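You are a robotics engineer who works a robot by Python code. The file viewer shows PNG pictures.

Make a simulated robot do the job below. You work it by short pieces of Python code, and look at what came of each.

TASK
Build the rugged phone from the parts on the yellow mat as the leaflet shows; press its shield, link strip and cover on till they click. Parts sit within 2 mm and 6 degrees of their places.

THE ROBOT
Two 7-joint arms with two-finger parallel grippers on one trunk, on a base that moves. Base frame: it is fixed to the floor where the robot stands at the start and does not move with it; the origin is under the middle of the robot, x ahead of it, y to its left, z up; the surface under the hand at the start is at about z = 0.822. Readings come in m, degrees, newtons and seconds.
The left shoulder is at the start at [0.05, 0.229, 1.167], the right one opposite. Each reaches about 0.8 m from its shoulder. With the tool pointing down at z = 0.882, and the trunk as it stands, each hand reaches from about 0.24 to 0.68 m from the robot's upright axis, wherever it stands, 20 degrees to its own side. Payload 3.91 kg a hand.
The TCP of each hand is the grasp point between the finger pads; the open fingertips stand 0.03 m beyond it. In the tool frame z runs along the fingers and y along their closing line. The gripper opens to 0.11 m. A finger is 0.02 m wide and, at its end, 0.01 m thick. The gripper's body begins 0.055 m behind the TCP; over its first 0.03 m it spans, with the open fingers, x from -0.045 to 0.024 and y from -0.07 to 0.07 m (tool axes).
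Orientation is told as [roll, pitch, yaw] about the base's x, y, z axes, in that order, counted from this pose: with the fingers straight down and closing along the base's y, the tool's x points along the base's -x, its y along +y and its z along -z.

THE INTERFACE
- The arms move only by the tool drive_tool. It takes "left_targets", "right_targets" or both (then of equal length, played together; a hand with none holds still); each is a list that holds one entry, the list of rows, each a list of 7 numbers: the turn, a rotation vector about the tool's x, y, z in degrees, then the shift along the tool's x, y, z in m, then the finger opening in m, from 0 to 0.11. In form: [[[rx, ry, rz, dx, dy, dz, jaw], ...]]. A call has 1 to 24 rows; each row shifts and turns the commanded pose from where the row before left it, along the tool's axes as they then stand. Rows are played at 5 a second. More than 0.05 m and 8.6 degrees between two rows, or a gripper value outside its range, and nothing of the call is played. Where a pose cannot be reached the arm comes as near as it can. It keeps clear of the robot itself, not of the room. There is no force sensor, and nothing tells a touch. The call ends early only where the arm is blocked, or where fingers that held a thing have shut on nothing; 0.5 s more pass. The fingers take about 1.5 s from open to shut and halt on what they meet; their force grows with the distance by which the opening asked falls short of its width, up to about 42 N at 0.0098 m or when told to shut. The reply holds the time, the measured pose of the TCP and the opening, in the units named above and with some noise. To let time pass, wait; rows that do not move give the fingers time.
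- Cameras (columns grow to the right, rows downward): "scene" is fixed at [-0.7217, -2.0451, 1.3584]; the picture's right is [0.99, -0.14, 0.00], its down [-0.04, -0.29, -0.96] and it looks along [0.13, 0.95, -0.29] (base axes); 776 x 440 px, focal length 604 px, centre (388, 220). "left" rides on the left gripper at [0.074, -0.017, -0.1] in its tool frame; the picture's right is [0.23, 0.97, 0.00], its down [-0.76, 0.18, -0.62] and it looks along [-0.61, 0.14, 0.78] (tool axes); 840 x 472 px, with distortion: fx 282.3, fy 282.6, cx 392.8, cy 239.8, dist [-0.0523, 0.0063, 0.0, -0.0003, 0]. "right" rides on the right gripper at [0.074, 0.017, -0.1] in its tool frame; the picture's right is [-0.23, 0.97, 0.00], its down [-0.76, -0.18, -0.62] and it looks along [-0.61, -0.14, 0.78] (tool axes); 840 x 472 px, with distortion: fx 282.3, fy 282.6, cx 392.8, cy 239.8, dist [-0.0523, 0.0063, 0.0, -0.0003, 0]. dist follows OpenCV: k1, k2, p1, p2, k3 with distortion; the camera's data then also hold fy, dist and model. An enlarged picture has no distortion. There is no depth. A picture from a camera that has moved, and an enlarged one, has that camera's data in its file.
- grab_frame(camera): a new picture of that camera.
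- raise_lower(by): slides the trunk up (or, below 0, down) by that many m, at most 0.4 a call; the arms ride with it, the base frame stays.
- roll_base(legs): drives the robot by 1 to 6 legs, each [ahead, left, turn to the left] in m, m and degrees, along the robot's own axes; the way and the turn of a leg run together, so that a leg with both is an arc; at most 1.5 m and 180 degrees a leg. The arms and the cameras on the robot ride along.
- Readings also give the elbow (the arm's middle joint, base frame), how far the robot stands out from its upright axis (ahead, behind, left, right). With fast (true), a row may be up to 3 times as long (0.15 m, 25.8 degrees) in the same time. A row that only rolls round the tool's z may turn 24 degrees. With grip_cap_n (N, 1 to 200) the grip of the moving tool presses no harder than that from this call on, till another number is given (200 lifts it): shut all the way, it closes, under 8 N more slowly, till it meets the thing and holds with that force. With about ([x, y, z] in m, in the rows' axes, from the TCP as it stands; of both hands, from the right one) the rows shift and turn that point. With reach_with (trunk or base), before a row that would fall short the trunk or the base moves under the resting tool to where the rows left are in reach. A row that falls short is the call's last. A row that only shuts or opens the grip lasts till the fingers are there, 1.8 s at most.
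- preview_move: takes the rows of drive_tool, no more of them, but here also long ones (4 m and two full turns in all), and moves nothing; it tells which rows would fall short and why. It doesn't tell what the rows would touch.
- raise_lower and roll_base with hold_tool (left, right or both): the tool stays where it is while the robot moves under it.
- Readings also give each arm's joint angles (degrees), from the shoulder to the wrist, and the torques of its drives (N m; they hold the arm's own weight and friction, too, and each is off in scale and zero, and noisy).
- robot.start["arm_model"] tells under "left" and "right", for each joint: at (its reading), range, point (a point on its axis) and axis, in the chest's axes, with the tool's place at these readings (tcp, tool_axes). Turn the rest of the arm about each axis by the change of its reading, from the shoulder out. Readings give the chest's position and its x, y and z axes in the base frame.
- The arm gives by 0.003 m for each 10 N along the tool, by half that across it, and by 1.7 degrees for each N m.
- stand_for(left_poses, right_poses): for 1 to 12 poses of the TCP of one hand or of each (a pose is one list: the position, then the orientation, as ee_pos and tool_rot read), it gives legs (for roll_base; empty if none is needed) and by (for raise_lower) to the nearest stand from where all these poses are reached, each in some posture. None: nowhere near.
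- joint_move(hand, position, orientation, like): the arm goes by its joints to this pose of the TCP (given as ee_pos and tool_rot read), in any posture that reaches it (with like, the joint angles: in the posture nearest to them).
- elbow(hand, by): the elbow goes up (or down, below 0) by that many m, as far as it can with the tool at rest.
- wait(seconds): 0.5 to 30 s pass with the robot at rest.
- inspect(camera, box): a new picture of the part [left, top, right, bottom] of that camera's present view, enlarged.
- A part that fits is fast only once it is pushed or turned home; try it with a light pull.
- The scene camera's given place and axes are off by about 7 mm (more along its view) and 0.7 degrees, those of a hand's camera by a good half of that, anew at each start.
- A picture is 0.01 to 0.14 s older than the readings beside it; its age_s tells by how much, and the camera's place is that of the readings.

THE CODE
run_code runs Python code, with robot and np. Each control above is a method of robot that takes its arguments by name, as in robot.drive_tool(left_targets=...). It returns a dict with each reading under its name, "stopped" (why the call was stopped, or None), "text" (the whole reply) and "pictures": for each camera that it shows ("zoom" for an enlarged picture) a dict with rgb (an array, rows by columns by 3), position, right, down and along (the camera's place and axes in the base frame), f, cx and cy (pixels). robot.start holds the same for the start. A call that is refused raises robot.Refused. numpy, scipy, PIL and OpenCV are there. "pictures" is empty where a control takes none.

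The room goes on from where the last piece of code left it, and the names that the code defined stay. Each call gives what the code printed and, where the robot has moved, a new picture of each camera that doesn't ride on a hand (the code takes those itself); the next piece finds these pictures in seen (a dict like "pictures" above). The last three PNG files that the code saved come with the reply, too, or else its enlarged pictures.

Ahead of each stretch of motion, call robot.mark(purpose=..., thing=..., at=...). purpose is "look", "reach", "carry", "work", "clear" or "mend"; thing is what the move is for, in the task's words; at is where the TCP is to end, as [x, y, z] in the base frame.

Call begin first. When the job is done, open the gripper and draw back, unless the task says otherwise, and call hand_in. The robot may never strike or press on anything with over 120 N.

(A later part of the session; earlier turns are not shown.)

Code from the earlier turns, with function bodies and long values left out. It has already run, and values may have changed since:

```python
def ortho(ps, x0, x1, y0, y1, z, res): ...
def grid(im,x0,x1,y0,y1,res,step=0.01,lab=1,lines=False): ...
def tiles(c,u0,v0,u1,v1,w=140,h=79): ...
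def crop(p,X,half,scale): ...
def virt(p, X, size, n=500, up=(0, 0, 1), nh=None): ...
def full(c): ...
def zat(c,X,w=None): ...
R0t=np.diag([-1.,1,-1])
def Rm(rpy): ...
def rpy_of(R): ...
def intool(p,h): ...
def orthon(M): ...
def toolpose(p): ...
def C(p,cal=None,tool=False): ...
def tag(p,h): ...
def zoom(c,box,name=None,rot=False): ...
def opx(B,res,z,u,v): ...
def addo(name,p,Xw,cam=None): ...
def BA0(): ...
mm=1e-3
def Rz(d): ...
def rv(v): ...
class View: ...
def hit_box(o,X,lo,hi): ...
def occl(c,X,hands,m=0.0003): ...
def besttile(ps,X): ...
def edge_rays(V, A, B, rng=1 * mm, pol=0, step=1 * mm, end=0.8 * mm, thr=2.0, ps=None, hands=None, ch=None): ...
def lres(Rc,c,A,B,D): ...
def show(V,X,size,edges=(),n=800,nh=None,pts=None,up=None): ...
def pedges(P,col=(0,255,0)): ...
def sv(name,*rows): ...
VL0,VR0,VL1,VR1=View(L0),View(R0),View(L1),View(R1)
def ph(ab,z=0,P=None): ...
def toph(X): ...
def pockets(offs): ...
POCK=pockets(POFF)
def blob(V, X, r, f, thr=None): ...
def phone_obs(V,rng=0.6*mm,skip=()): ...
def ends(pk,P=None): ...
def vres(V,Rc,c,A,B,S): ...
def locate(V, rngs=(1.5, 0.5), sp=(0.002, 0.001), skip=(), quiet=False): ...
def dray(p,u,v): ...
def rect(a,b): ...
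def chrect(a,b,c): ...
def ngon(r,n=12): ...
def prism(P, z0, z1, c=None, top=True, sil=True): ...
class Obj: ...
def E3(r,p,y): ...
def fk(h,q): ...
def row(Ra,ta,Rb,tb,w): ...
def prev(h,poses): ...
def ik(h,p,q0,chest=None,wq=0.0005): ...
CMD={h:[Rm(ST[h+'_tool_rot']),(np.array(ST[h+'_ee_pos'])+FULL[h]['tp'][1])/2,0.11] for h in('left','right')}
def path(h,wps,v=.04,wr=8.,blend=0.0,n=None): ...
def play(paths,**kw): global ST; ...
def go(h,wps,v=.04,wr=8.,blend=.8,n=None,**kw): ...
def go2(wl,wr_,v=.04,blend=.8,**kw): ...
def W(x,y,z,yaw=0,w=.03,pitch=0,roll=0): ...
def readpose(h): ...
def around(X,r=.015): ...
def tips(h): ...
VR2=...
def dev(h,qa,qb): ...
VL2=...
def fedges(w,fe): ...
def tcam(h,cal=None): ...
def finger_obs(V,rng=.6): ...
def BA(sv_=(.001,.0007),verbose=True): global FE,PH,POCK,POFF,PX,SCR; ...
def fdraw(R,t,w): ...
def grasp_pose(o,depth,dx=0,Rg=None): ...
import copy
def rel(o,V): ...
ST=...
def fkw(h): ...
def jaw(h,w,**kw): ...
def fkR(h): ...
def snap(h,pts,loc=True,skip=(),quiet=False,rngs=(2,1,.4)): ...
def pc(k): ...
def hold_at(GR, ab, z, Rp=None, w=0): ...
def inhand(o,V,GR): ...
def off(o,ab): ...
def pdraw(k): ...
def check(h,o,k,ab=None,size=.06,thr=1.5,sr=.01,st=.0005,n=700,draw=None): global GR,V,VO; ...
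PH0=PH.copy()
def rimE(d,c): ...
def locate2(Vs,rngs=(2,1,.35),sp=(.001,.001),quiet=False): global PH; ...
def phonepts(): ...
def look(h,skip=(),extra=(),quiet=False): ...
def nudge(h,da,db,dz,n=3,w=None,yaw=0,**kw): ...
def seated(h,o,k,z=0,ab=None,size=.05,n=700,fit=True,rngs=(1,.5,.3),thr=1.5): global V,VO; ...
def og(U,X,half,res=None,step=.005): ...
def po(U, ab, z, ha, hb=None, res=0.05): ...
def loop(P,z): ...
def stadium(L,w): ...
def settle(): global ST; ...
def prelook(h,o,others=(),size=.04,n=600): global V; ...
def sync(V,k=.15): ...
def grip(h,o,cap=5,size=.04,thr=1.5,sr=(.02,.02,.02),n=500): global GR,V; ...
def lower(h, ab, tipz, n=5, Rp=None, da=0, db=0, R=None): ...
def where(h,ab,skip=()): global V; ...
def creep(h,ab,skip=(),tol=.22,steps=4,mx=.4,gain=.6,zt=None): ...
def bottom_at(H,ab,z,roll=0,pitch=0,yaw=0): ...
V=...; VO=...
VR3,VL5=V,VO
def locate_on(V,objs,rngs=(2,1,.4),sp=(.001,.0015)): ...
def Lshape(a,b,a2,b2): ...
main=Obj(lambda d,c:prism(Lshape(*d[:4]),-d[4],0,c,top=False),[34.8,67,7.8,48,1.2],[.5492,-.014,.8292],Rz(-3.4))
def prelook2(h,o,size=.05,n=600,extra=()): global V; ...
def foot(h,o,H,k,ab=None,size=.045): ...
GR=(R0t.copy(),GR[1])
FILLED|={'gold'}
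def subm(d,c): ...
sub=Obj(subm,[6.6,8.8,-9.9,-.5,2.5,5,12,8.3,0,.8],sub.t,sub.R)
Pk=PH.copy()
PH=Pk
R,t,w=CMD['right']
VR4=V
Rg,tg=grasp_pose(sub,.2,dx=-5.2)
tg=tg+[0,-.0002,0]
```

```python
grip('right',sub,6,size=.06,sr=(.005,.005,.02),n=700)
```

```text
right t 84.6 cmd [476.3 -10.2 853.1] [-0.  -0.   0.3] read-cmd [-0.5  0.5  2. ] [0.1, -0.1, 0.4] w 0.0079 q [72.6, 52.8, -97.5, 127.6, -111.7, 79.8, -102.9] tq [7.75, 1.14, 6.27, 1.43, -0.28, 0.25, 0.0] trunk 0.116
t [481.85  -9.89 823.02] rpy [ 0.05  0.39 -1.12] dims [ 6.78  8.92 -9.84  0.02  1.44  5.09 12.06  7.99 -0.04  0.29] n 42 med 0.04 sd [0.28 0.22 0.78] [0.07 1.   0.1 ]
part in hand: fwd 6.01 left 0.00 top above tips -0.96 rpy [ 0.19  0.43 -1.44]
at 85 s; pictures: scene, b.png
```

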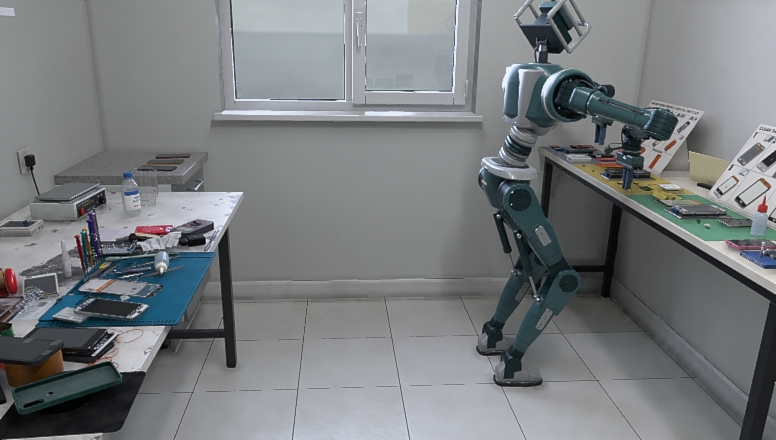

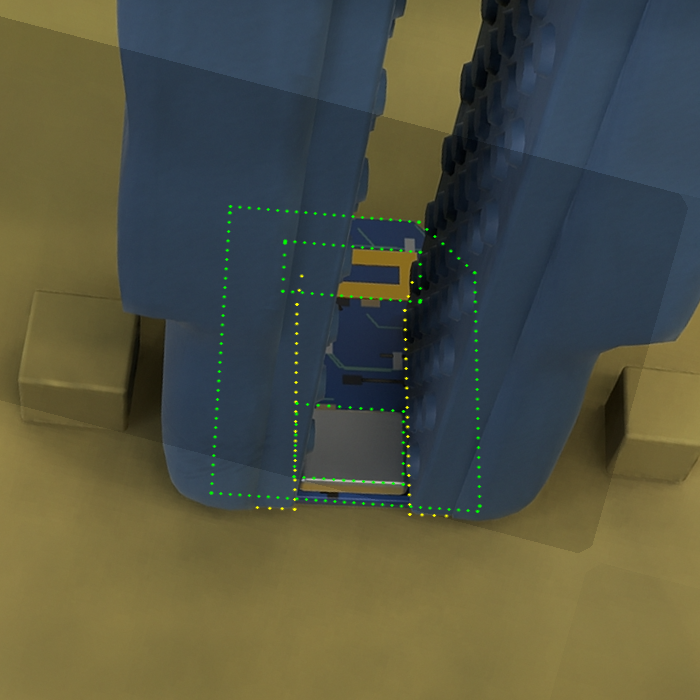

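```python
GR=(R0t.copy(),GR[1]); c=pc('sub')
robot.mark(purpose='carry',thing='small blue board',at=[float(x) for x in bottom_at(1,c,-1)[1]])
R,t,_=CMD['right']
go('right',[(R,t+[0,0,.014],0)],n=5)
V=snap('right',tips('right')+around(sub.t+[0,0,.014],.03)+phonepts(),loc=False); V.filled=set(FILLED); locate2([V,VO]); sync(V)
inhand(sub,V,GR); R,t=V.tool(); full('scene'); X=t+R[:,2]*.03
sv('a.png',[show(V,sub.t,.05,fdraw(R,t,V.w)+sub.draw(V),700),virt(zat('scene',X),X,.09,700)])
```

```text
right t 86.1 cmd [476.3 -10.2 867.1] [-0.  -0.   0.3] read-cmd [ 1.4 -1.9 -0.2] [0.0, -0.1, 0.4] w 0.0078 q [74.9, 53.2, -97.6, 128.3, -109.7, 80.4, -102.8] tq [8.5, 0.3, 6.66, 1.71, -0.15, 0.09, -0.04] trunk 0.116
frame shift [-0.32 -0.22  0.   -0.07] med 0.01 ('right', 65, 1, [1.2, 0.1, 0.6, -0.2, -0.1, 1.7]) ('left', 165, 2, [-0.3, 1.1, -0.1, -0.0, 0.0, -0.0])
seen-aim [ 0.81 -0.62  0.26] [-0.01 -0.07  0.07] seen-fk [-0.18 -0.04  1.56]
at 86 s; pictures: scene, a.png
```

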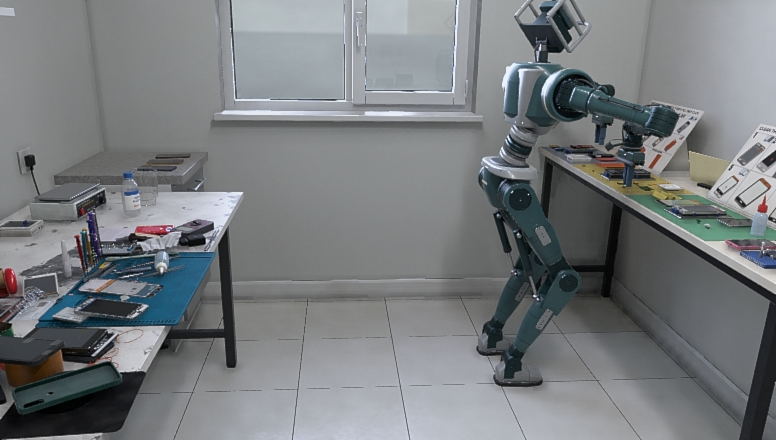

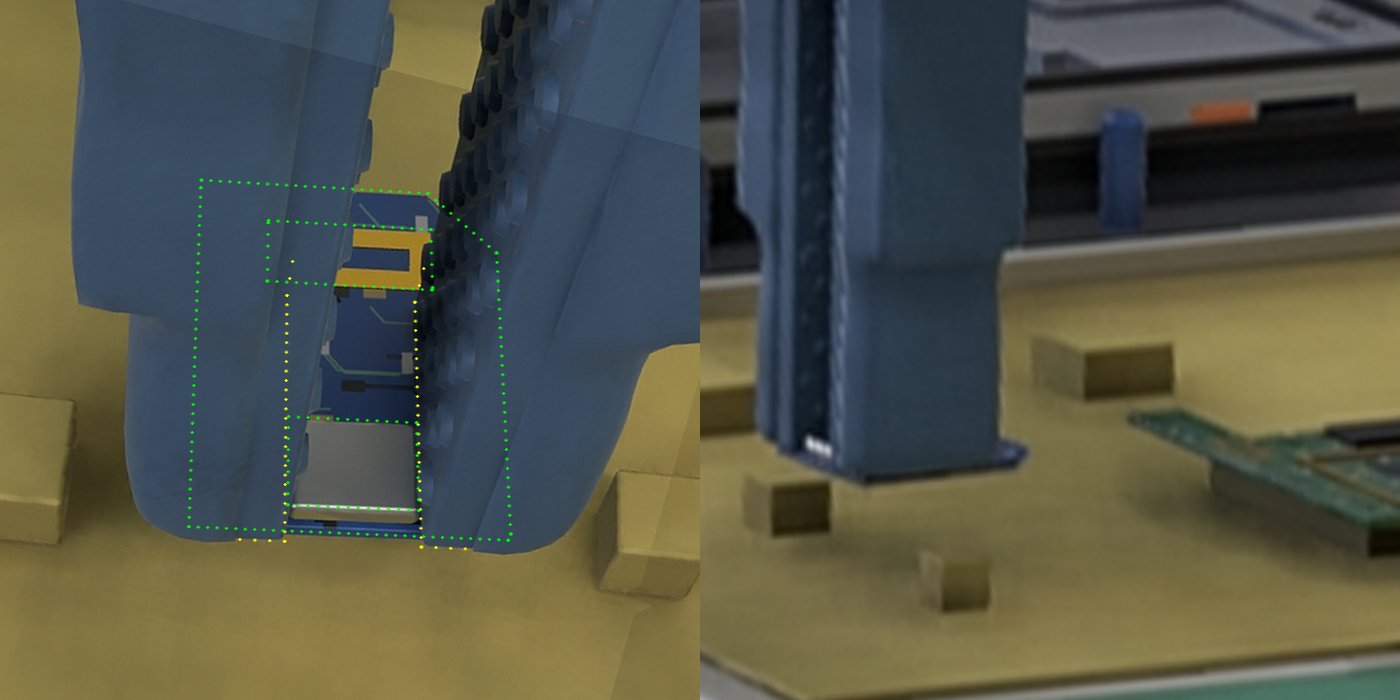

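```python
T=bottom_at(1,c+[1.3,1.1],4.0,1.5,-1.5)
R,t,_=CMD['right']
go('right',[(R,t+[0.003,.01,.035],0),(T[0],T[1]+[0,0,.018],0),(T[0],T[1]+[0,0,.006],0,.012),T+(.003,)])
check('right',sub,'sub',size=.055,st=.0007,sr=.005,n=800); print('foot',toph(sub.t-sub.R[:,2]*mm)-np.r_[c,0])
```

```text
right t 88.4 cmd [512.9 187.5 882.7] [ 1.5 -1.5 -3.6] read-cmd [ 0.2 -1.3 -1.4] [1.4, -1.4, -3.7] w 0.0078 q [75.8, 14.6, -93.3, 104.8, -106.6, 85.8, -85.1] tq [11.74, -1.04, 7.72, 1.47, -0.31, -0.06, 0.03] trunk 0.116
frame shift [-0.34 -0.23  0.   -0.07] med 0.011 ('right', 37, 2, [-0.3, 0.5, 2.4, 0.0, 0.4, -0.3]) ('left', 123, 2, [0.0, 0.9, -0.1, 0.0, 0.0, 0.0])
t [520.82 186.72 850.42] rpy [ 1.31 -0.89 -3.64] dims [ 6.78  8.92 -9.84  0.02  1.44  5.09 12.06  7.99 -0.04  0.29] n 64 med 0.042 sd [0.27 0.18 0.23] [0.07 0.19 0.16]
seen-aim [ 0.94 -0.17 -0.95] [-0.19  0.09 -0.19] seen-fk [-0.02  0.53  1.43]
part in hand: fwd 6.26 left -0.89 top above tips -1.45 rpy [0.01 0.53 0.11]
part vs place: da 2.46 db -0.05  z 3.53 rpy [ 1.31 -0.89 -0.05]
tips over deck 4.85
foot [ 2.4736 -0.0243  2.5324]
at 88 s; pictures: scene, a.png
```

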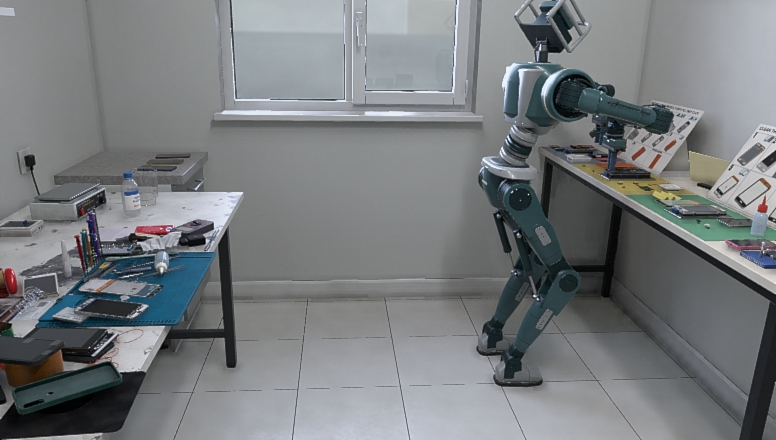

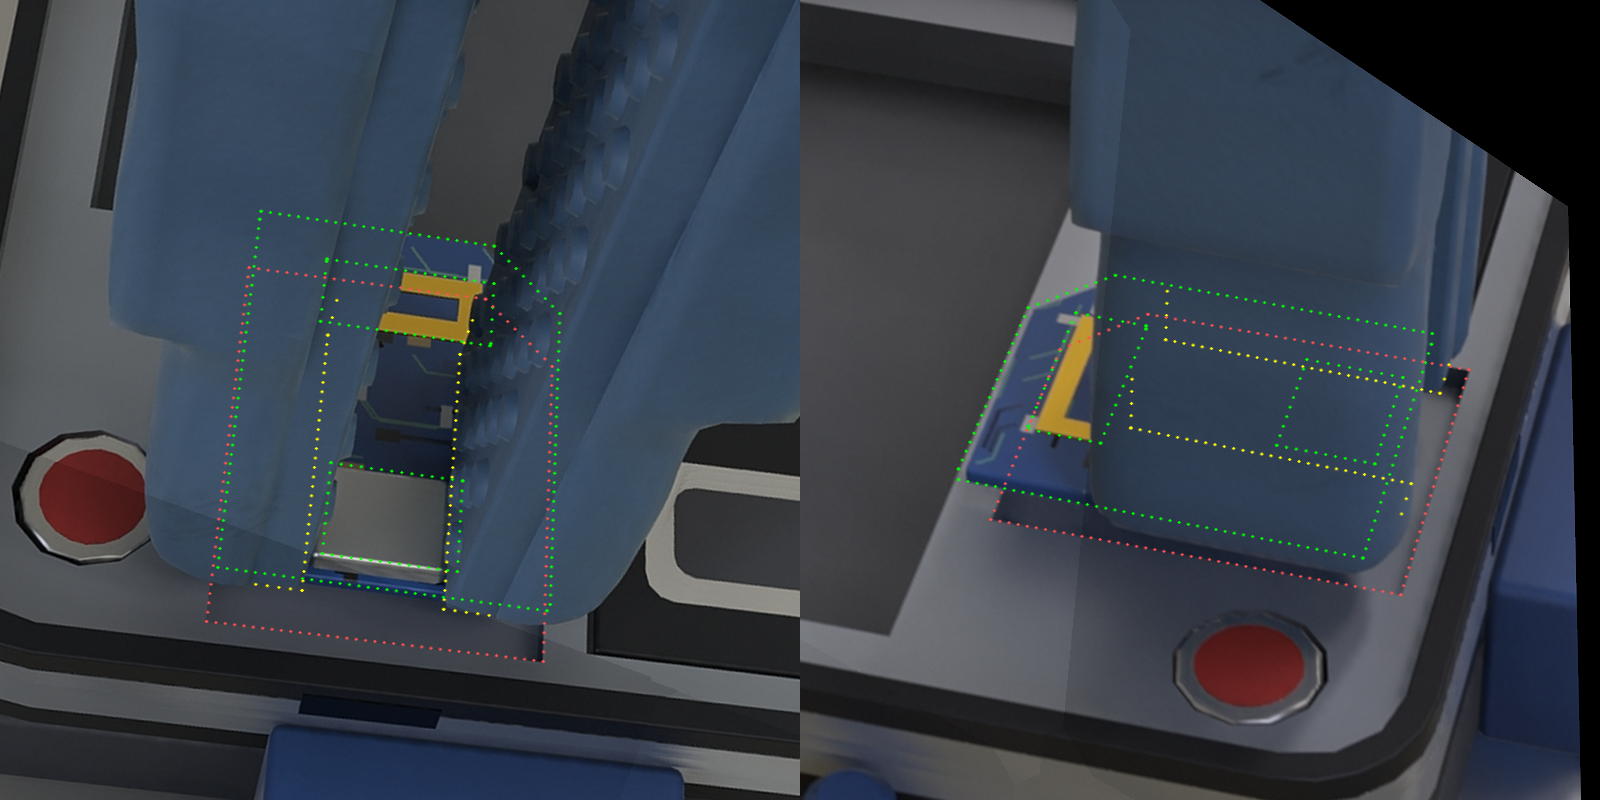

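```python
GR=(R0t.copy(),np.array([-5.75,0,30.55])*mm); inhand(sub,V,GR)
sub.fit([V,VO],(.4,.25),sr=(.003,.005,.003),st=(.0005,1e-5,.0005),thr=1.5); GR=rel(sub,V); off(sub,c)
R,t=V.tool(); sv('a.png',[show(U,sub.t,.045,sub.draw(U),800) for U in(V,VO)])
```

```text
t [520.55 187.62 851.27] rpy [ 1.29 -1.29 -3.71] dims [ 6.78  8.92 -9.84  0.02  1.44  5.09 12.06  7.99 -0.04  0.29] n 62 med 0.037 sd [0.17 0.18 0.16] [0.04 0.01 0.07]
part in hand: fwd 5.95 left 0.01 top above tips -0.61 rpy [-0.01  0.14  0.05]
part vs place: da 2.13 db 0.83  z 4.38 rpy [ 1.29 -1.29 -0.12]
at 88 s; pictures: a.png
```

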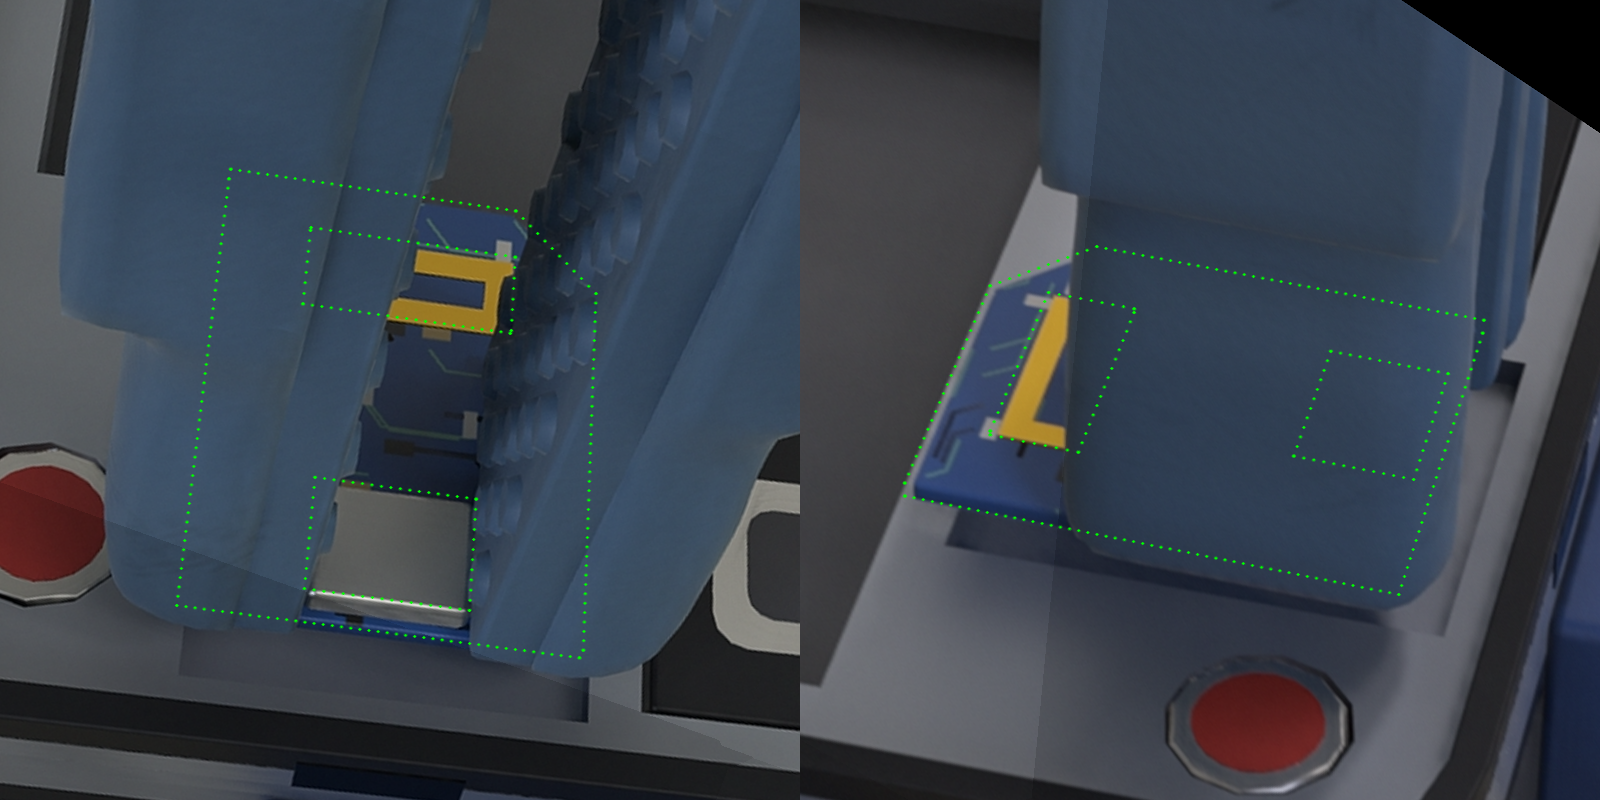

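```python
GR=(R0t.copy(),np.array([-5.75,0,30.6])*mm)
go('right',[bottom_at(1,c+[1.3,1.2],1.,1.5,-1.5)+(.0015,),bottom_at(1,c+[1.2,1.1],-.9,1.5,-1.5)+(.0007,),bottom_at(1,c+[-1.1,-1.1],-1.2,1.5,-1.5)+(.0006,)],n=11,blend=0)
p=foot('right',sub,1,'sub',size=.055)
```

```text
right t 90.7 cmd [510.6 185.5 877.1] [ 1.5 -1.5 -3.6] read-cmd [1.1 0.4 0.3] [1.5, -1.6, -3.7] w 0.0078 q [75.4, 14.9, -93.7, 105.4, -107.3, 85.4, -84.6] tq [10.27, -1.12, 6.31, 2.55, 0.26, 0.28, 0.03] trunk 0.116
foot [-0.18 -0.05 -0.46] tips 1.0
seen-aim [1.01 0.98 0.75] [-0.05  0.03 -0.16] seen-fk [0.39 0.83 1.32]
at 91 s; pictures: scene, a.png
```

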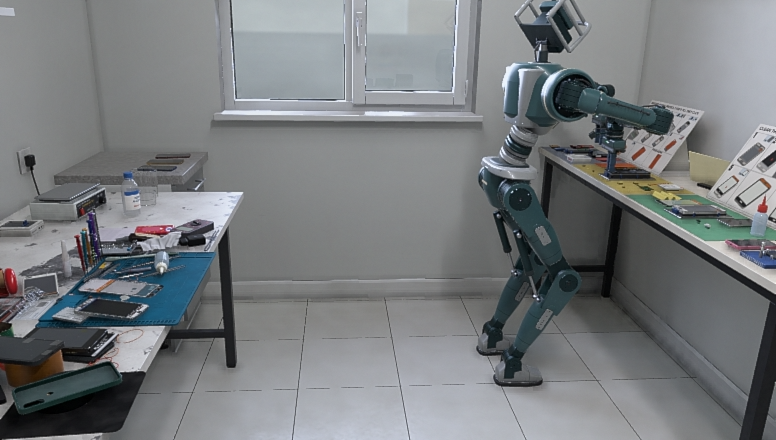

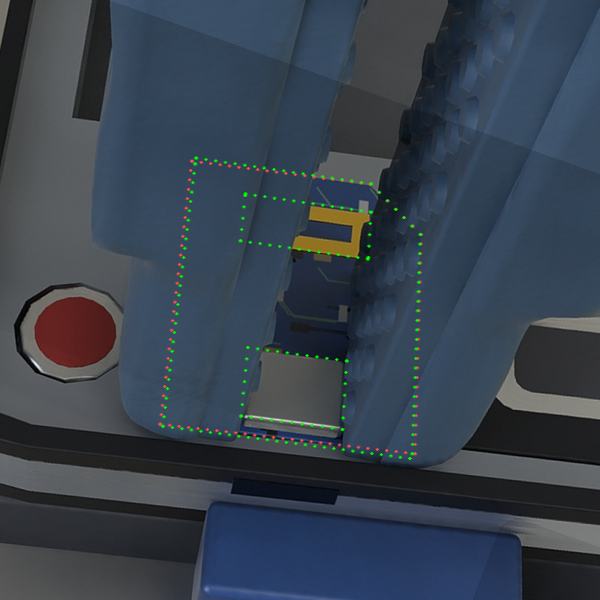

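```python
go('right',[bottom_at(1,c+[-.3,-.3],-1.1,.2,-.2)],n=3,blend=0)
jaw('right',.014)
R,t,w=CMD['right']
robot.mark(purpose='clear',thing='small blue board',at=[float(x) for x in t+[0,0,.018]])
go('right',[(R,t+[0,0,.005],w,.005),(R,t+[0,0,.018],.04,.012)])
sub.dims[4]=1.55
seated('right',sub,'sub',z=-.8,size=.05,rngs=(.6,.3))
```

```text
right t 91.4 cmd [512.2 186.8 877.4] [ 0.2 -0.2 -3.6] read-cmd [-0.  -0.7 -0.2] [0.5, -0.6, -3.8] w 0.0078 q [75.5, 14.2, -93.6, 104.2, -106.1, 86.1, -85.2] tq [11.35, -2.57, 7.71, 2.39, 0.31, -0.01, -0.07] trunk 0.116
right t 92.2 cmd [512.2 186.8 877.4] [ 0.2 -0.2 -3.6] read-cmd [-0.2 -0.2 -0.3] [0.3, -0.3, -3.7] w 0.0138 q [75.5, 14.0, -93.6, 103.8, -105.7, 86.3, -85.5] tq [11.36, -1.28, 7.61, 2.14, -0.29, 0.14, 0.11] trunk 0.116
right t 93.3 cmd [512.2 186.8 895.4] [ 0.2 -0.2 -3.6] read-cmd [-2.4 -2.2  0. ] [0.3, -0.3, -3.7] w 0.0402 q [77.2, 14.5, -92.1, 105.2, -103.7, 87.9, -85.1] tq [11.83, -1.65, 8.22, 1.17, -0.24, 0.06, 0.01] trunk 0.116
frame shift [-0.32 -0.27  0.    0.05] med 0.011 ('right', 43, 2, [-0.3, -0.2, 1.5, 0.3, -0.2, -0.1]) ('left', 173, 2, [-0.1, 1.1, 0.1, -0.0, -0.0, 0.0])
seen-aim [-0.84 -1.86  0.81] [ 0.09 -0.1  -0.07] seen-fk [0.07 0.16 1.41]
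t [518.24 186.54 846.76] rpy [ 1.21 -2.71 -3.12] dims [ 6.78  8.92 -9.84  0.02  1.55  5.09 12.06  7.99 -0.04  0.29] n 135 med 0.033 sd [0.29 0.18 0.13] [0.03 0.02 0.07]
part vs place: da -0.10 db -0.20  z -0.13 rpy [ 1.21 -2.71  0.34]
at 93 s; pictures: scene, a.png
```

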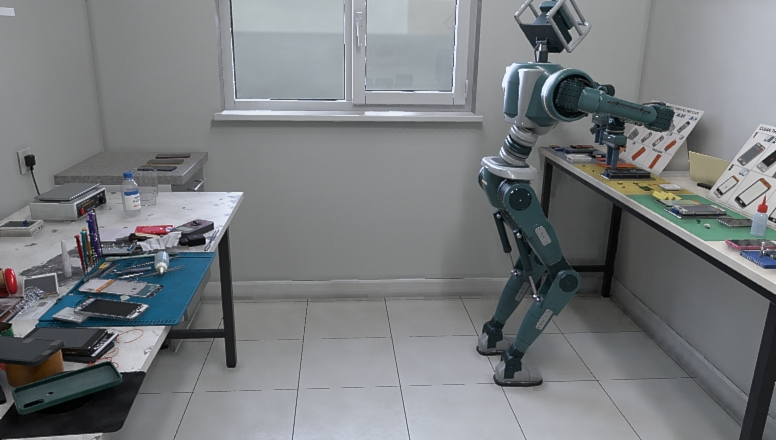

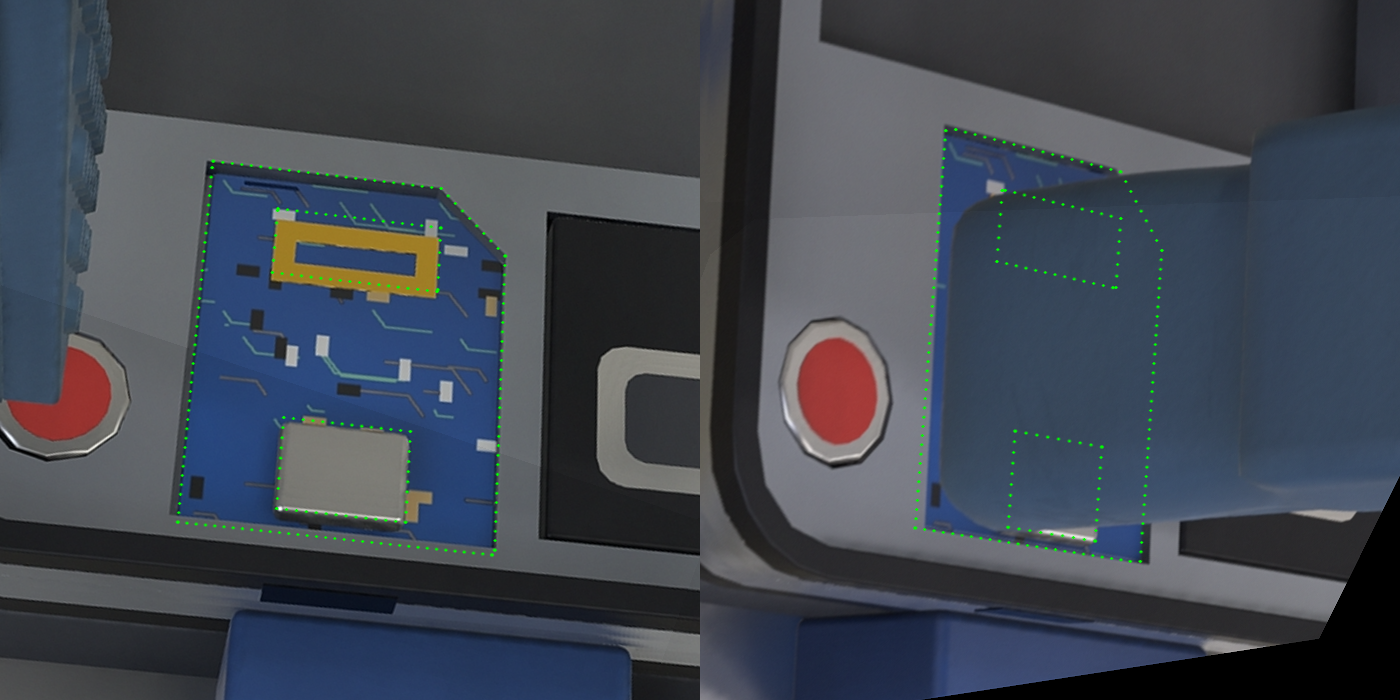

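```python
FILLED|={'sub'}; VRs,VLs=V,VO
Rb=Rz(-3.44); main.R=Rb; UU=[VR1,VR0,VR2,VL1,VL0]
def sb(x,y): return (np.array([x,y,0])-main.t)@Rb/mm
feat={}
for k,(x,y,a,b,h) in {'fence':(.5498,-.0296,24.8,29.2,1.),'big':(.5566,-.0070,12.3,9.4,1.5),'c1':(.5513,-.0245,11,11,1.),'c2':(.5495,-.0363,12,8,1.),'sock':(.5364,-.0047,5,12,.3)}.items():
    p=sb(x,y); o=Obj(lambda d,c:prism(rect(d[0],d[1])+d[2:4],0,d[4],c,top=False),[a,b,p[0],p[1],h],main.t,Rb)
    o.fit(UU[:4],(.7,.4,.25),sr=(1e-6,)*3,st=(1e-6,)*3,sd=1,quiet=True); feat[k]=o; print(k,np.round(o.dims,2))
X=main.t+[0,-.008,0]
sv('a.png',[show(U,X,.06,sum([o.draw(U) for o in feat.values()],[]),750) for U in(VR0,VL1)])
sv('b.png',[show(VR4,X,.07,[],900,600),virt(zat('scene',X+[-.012,0,-.02]),X+[-.012,0,-.02],.09,900,nh=600)])
```

```text
fence [ 24.43  28.67   1.64 -15.48   1.46]
big [13.65  8.77  7.32  7.53  1.75]
c1 [ 10.89  10.99   2.48 -10.47   0.5 ]
c2 [ 11.87   8.01   1.46 -22.43   0.53]
sock [  5.    12.03 -13.42   8.5    0.41]
at 93 s; pictures: a.png, b.png
```

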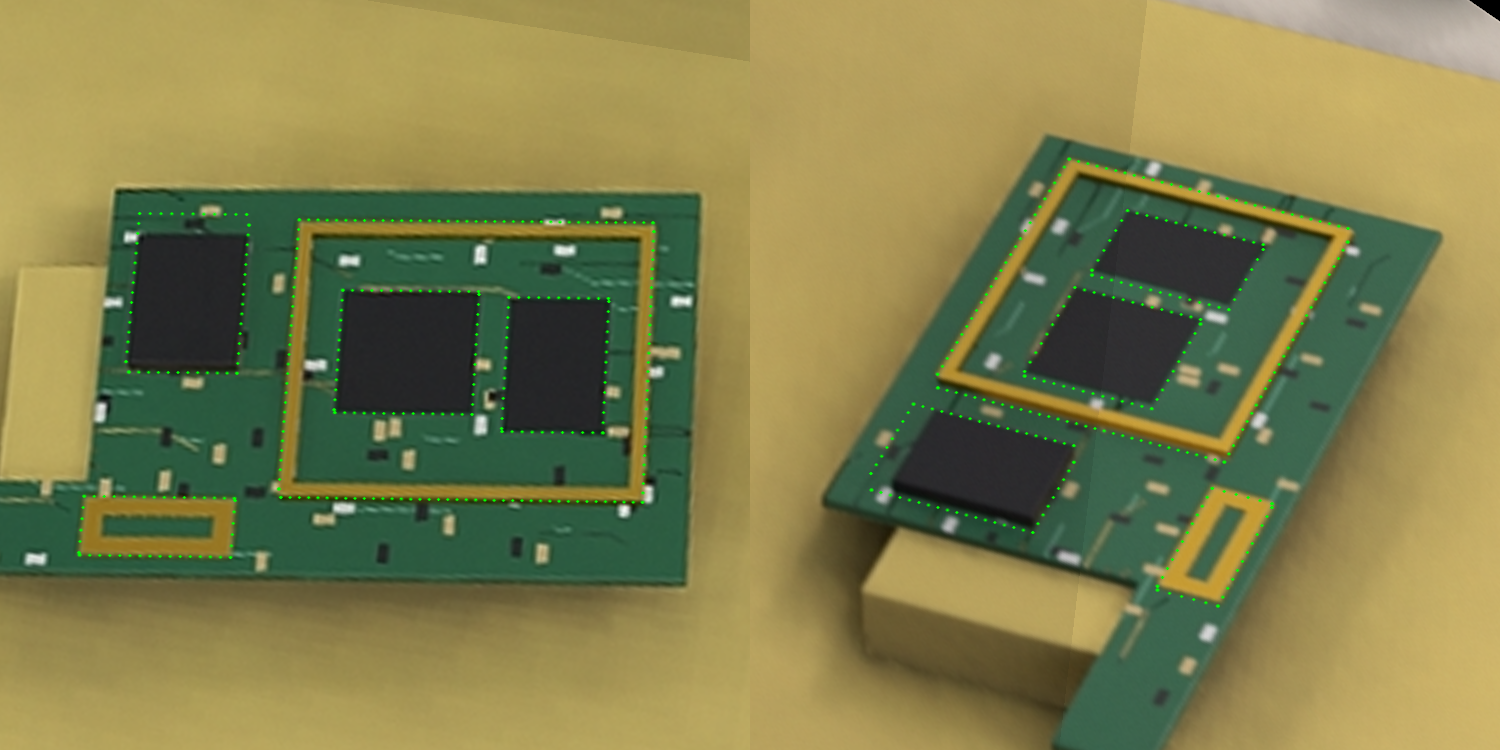

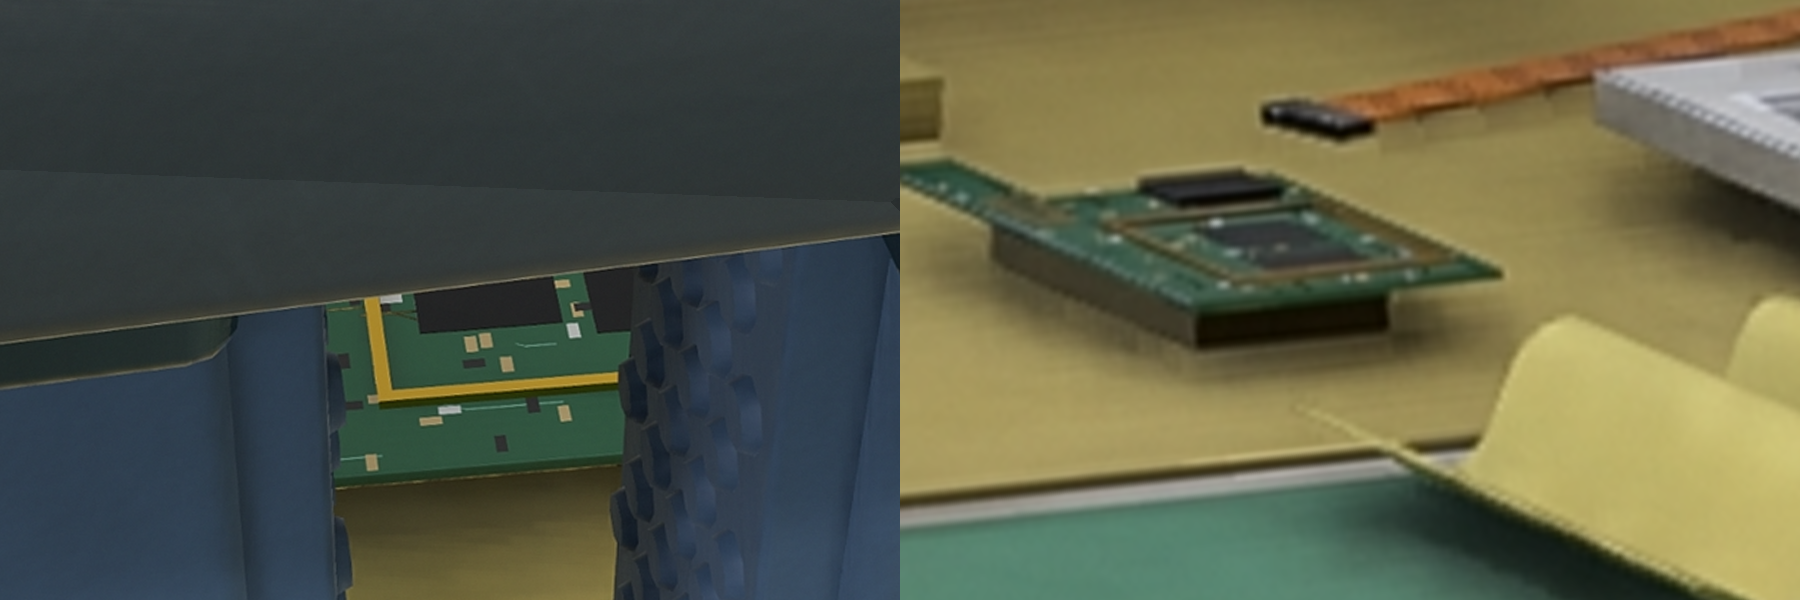

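```python
def mainm(d,c): return prism(Lshape(*d[:4]),-1,0,c,top=False)+loop(rect(d[4],d[5])+d[6:8],d[8])+loop(rect(10.9,11)+[2.48,-10.47],.25)+loop(rect(11.9,8)+[1.46,-22.43],.25)+loop(rect(5,12)+[-13.42,8.5],.2)
main=Obj(mainm,[34.9,66.85,8.0,47.87,24.8,29,1.6,-15.48,1.0],main.t,Rb); main.fit([VR1,VR0,VR2,VL1,VR4],(.4,.25),sr=(1e-4,1e-4,.01),sd=.3)
Rg=Rm([0,0,-93.44]); tg=main.t+Rb@np.array([1.1,-9.5,30.6])*mm
print(prev('right',[list(tg)+[0,0,-93.44],list(ph([50.3,-10.4],31))+[0,0,-93.5]]))
robot.mark(purpose='reach',thing='main board',at=[float(x) for x in tg])
go('right',[(Rg,np.r_[tg[:2],.892],.029),(Rg,tg+[0,0,.012],.029,.012),(Rg,tg+[0,0,.006],.029,.003)])
V,VO=look('right',extra=around(main.t,.035)+around((.645,-.028,.835),.04)+around((.6,.047,.824),.015)+around((.645,.056,.824),.02)+around((.688,.066,.824),.015)); sync(V,.2); VR5=V
q=copy.copy(main); q.fit([V],(1.2,.6,.25),sr=(1e-4,1e-4,.01),st=(.002,.002,.002)); rel(q,V)
R,t=V.tool(); sv('a.png',[show(V,main.t,.085,fdraw(R,t,V.w)+q.draw(V),840,700)],[V.full['rgb'][::-1,::-1]])
```

```text
t [548.78 -13.38 830.31] rpy [-0.   -0.   -3.46] dims [ 34.85  66.72   7.99  47.77  24.92  28.92   1.64 -15.48   0.65] n 962 med 0.053 sd [0.01 0.01 0.03] [0.01 0.01 0.02]
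every row is in reach
right t 97.5 cmd [549.3 -22.9 866.9] [  0.    0.  -93.4] read-cmd [-0.9  0.6 -0.4] [0.2, 0.3, -93.0] w 0.0305 q [69.9, 50.3, -87.1, 113.9, -107.0, 83.5, -22.5] tq [10.11, 0.09, 7.34, 1.85, -0.4, -0.01, -0.06] trunk 0.116
frame shift [-0.32 -0.27  0.    0.04] med 0.009 ('right', 0, 0, [-0.0, 0.0, 1.3, 0.0, 0.0, 0.0]) ('left', 192, 2, [-0.1, 1.1, -0.1, -0.0, -0.0, -0.0])
seen-aim [-1.18 -0.13 -0.72] [ 0.21 -0.16  0.38] seen-fk [ 0.13  0.31 -0.16]
t [548.49 -13.9  830.14] rpy [-0.   -0.   -3.43] dims [ 34.85  66.72   7.99  47.77  24.92  28.92   1.64 -15.48   0.65] n 240 med 0.066 sd [0.01 0.01 0.05] [0.02 0.04 0.08]
part in hand: fwd -9.04 left -0.22 top above tips -6.09 rpy [-0.21  0.15 89.63]
at 97 s; pictures: scene, a.png
```

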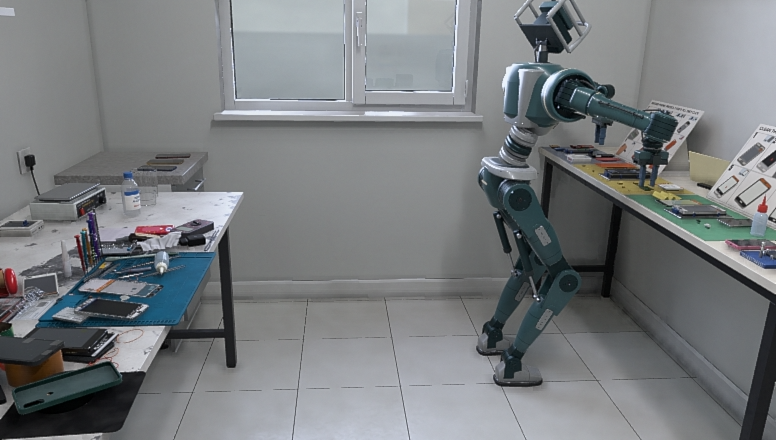

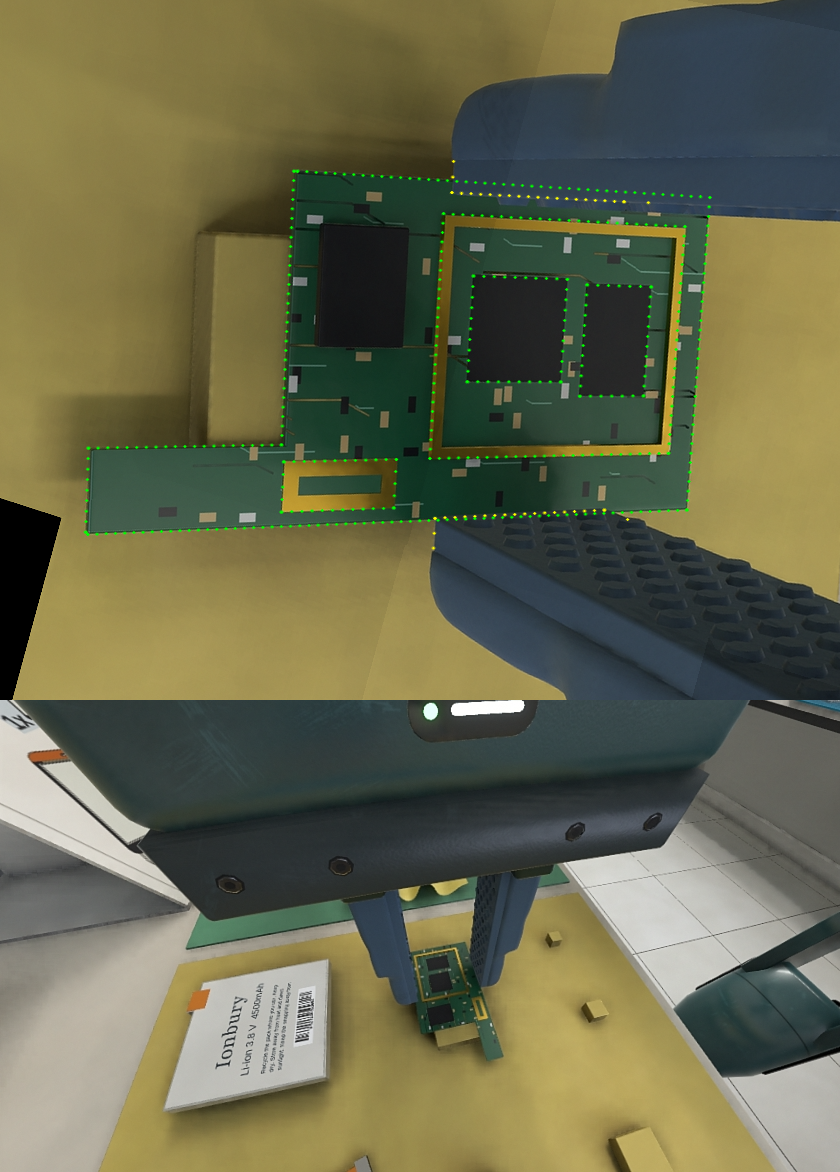

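```python
main.fit([V],(1.,.5,.25),sr=(1e-4,1e-4,.01),st=(.002,.002,1e-5),sd=.2)
tg=main.t+Rb@np.array([.8,-9.5,30.2])*mm; Rg=Rm([-.1,-.1,-93.6])
go('right',[(Rg,tg,.029)],n=5)
g=prelook('right',main,size=.085,n=700)
```

```text
t [548.57 -13.8  830.3 ] rpy [ 0.   -0.   -3.41] dims [ 34.8   66.64   7.74  47.69  24.89  28.21   1.42 -15.11   0.3 ] n 236 med 0.028 sd [0.01 0.01 0.05] [0.02 0.02 0.01]
right t 98.5 cmd [548.8 -23.3 860.5] [ -0.1  -0.1 -93.6] read-cmd [0.2 0.2 1. ] [0.2, 0.2, -93.7] w 0.0305 q [69.4, 50.0, -87.3, 113.3, -107.5, 83.0, -22.2] tq [10.37, 0.26, 7.64, 1.61, -0.27, 0.02, 0.01] trunk 0.116
on objs n 219 med 0.03 d [-0.12 -0.41  3.23 -0.04 -0.23  0.01]
seen-aim [0.21 0.21 0.61] [ 0.36 -0.3  -0.01] seen-fk [-0.04 -0.21 -0.35]
part in hand: fwd -9.12 left -1.12 top above tips -0.86 rpy [-0.28  0.18 90.2 ]
at 99 s; pictures: scene, a.png
```

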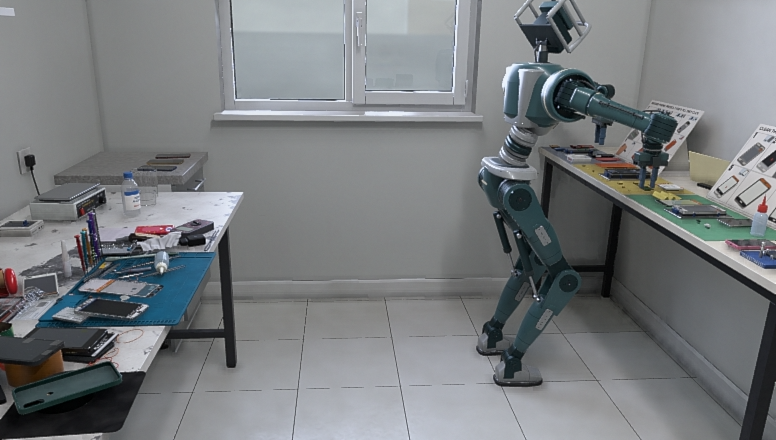

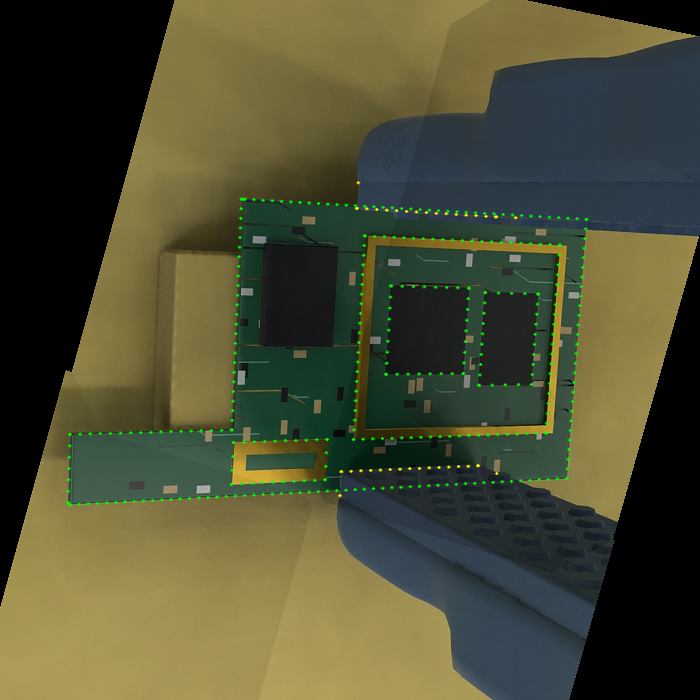

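```python
nudge('right',0,0,-.7,n=1)
g=prelook('right',main,size=.085,n=400)
main.gy=-1.45*mm
grip('right',main,4,size=.085,sr=(.005,.005,.01),n=800)
```

```text
right t 98.9 cmd [548.8 -23.3 859.9] [ -0.1  -0.  -93.6] read-cmd [0.2 0.3 1.1] [0.2, 0.2, -93.7] w 0.0305 q [69.3, 50.0, -87.3, 113.3, -107.6, 82.9, -22.2] tq [9.72, 0.32, 7.63, 1.36, -0.28, 0.01, 0.07] trunk 0.116
on objs n 217 med 0.041 d [-0.82  0.27  3.59  0.07 -0.3   0.05]
seen-aim [0.23 0.25 0.68] [ 0.27 -0.25  0.01] seen-fk [ 0.1  -0.29 -0.29]
part in hand: fwd -9.07 left -1.16 top above tips -0.30 rpy [-0.24  0.18 90.19]
right t 100.1 cmd [548.9 -23.3 860. ] [ -0.   -0.  -93.6] read-cmd [ 0.3  0.5 -0.5] [-0.3, -0.3, -93.5] w 0.0246 q [69.4, 49.6, -87.3, 112.7, -107.2, 83.5, -22.4] tq [10.55, 0.42, 7.81, 1.42, -0.38, -0.01, 0.08] trunk 0.116
t [548.23 -14.04 830.3 ] rpy [ 0.31 -0.01 -3.52] dims [ 34.8   66.64   7.74  47.69  24.89  28.21   1.42 -15.11   0.3 ] n 207 med 0.03 sd [0.09 0.18 0.05] [0.02 0.04 0.08]
part in hand: fwd -8.81 left -1.49 top above tips -0.30 rpy [ 0.07  0.17 90.07]
at 100 s; pictures: scene, a.png, b.png
```

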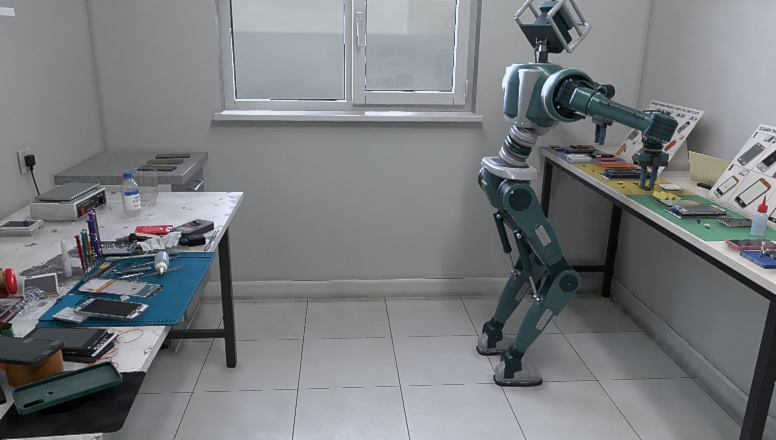

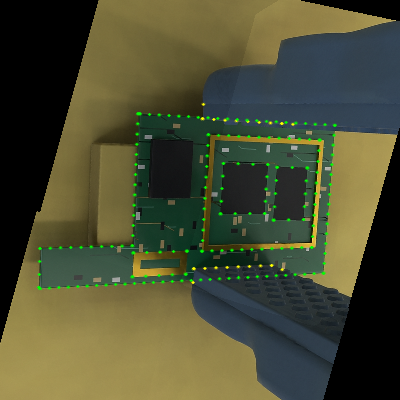

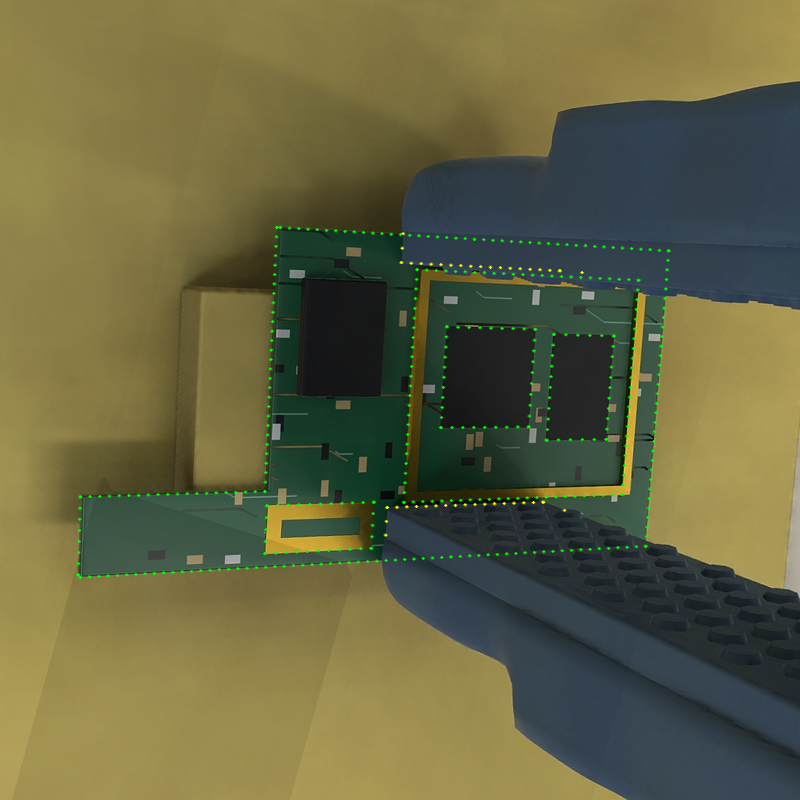

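```python
GR=(R0t@Rz(90),GR[1]); c=pc('main')
robot.mark(purpose='carry',thing='main board',at=[float(x) for x in bottom_at(1,c,-1)[1]])
R,t,_=CMD['right']
go('right',[(R,t+[0,0,.007],0)],n=4)
V=snap('right',tips('right')+around(main.t+[0,0,.007],.035),loc=False); inhand(main,V,GR); main.fit([V],(.8,.4,.25),sr=(.02,)*3,st=(.001,)*3); g=rel(main,V)
sv('b.png',[main.show(V,.085,600)])
assert np.linalg.norm(g[1]-GR[1])<.0009 and ST['right_width']>.023
T=bottom_at(1,c+[1.2,1.2],5.0,.7,-1.5)
go('right',[(R,t+[0.004,.01,.038],0,.02),(T[0],T[1]+[0,0,.016],0),(T[0],T[1]+[0,0,.005],0,.01),T+(.003,)],v=.03)
check('right',main,'main',size=.09,st=.0007,sr=.01,n=800); print('foot',toph(main.t-main.R[:,2]*mm)-np.r_[c,0])
```

```text
right t 101.1 cmd [548.9 -23.3 867. ] [ -0.   -0.  -93.6] read-cmd [ 0.1  0.1 -0.8] [-0.2, -0.2, -93.5] w 0.0246 q [69.9, 49.9, -87.0, 113.3, -106.7, 84.0, -22.3] tq [10.52, 0.86, 7.68, 1.37, -0.23, 0.11, 0.07] trunk 0.116
t [548.09 -14.28 835.77] rpy [-0.04  0.59 -3.54] dims [ 34.8   66.64   7.74  47.69  24.89  28.21   1.42 -15.11   0.3 ] n 188 med 0.033 sd [0.14 0.25 0.06] [0.03 0.06 0.13]
part in hand: fwd -8.85 left -1.46 top above tips -0.22 rpy [ 0.14  0.31 90.01]
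right t 104.2 cmd [630.4 163.5 883.1] [  1.5   0.7 -93.5] read-cmd [ 0.8 -0.7  0.1] [1.2, 0.6, -93.6] w 0.0246 q [74.5, 13.1, -85.8, 81.2, -105.9, 87.3, -18.5] tq [13.49, -1.45, 8.01, 2.22, -0.34, -0.02, 0.02] trunk 0.116
frame shift [-0.36 -0.3   0.    0.  ] med 0.016 ('right', 159, 2, [-1.8, -1.1, 1.9, 0.2, 0.2, 0.5]) ('left', 166, 2, [-0.3, 0.9, -0.4, 0.1, -0.0, -0.0])
t [630.46 172.86 852.32] rpy [ 0.64 -1.02 -3.51] dims [ 34.8   66.64   7.74  47.69  24.89  28.21   1.42 -15.11   0.3 ] n 329 med 0.047 sd [0.05 0.1  0.04] [0.01 0.02 0.02]
seen-aim [ 0.37  0.4  -0.19] [-0.04  0.26 -0.11] seen-fk [0.53 0.17 0.23]
part in hand: fwd -8.62 left -1.57 top above tips -0.66 rpy [-0.    0.23 90.08]
part vs place: da 1.37 db 1.46  z 5.44 rpy [ 0.64 -1.02  0.01]
tips over deck 6.04
foot [1.3893 1.467  4.4397]
at 104 s; pictures: scene, b.png, a.png
```

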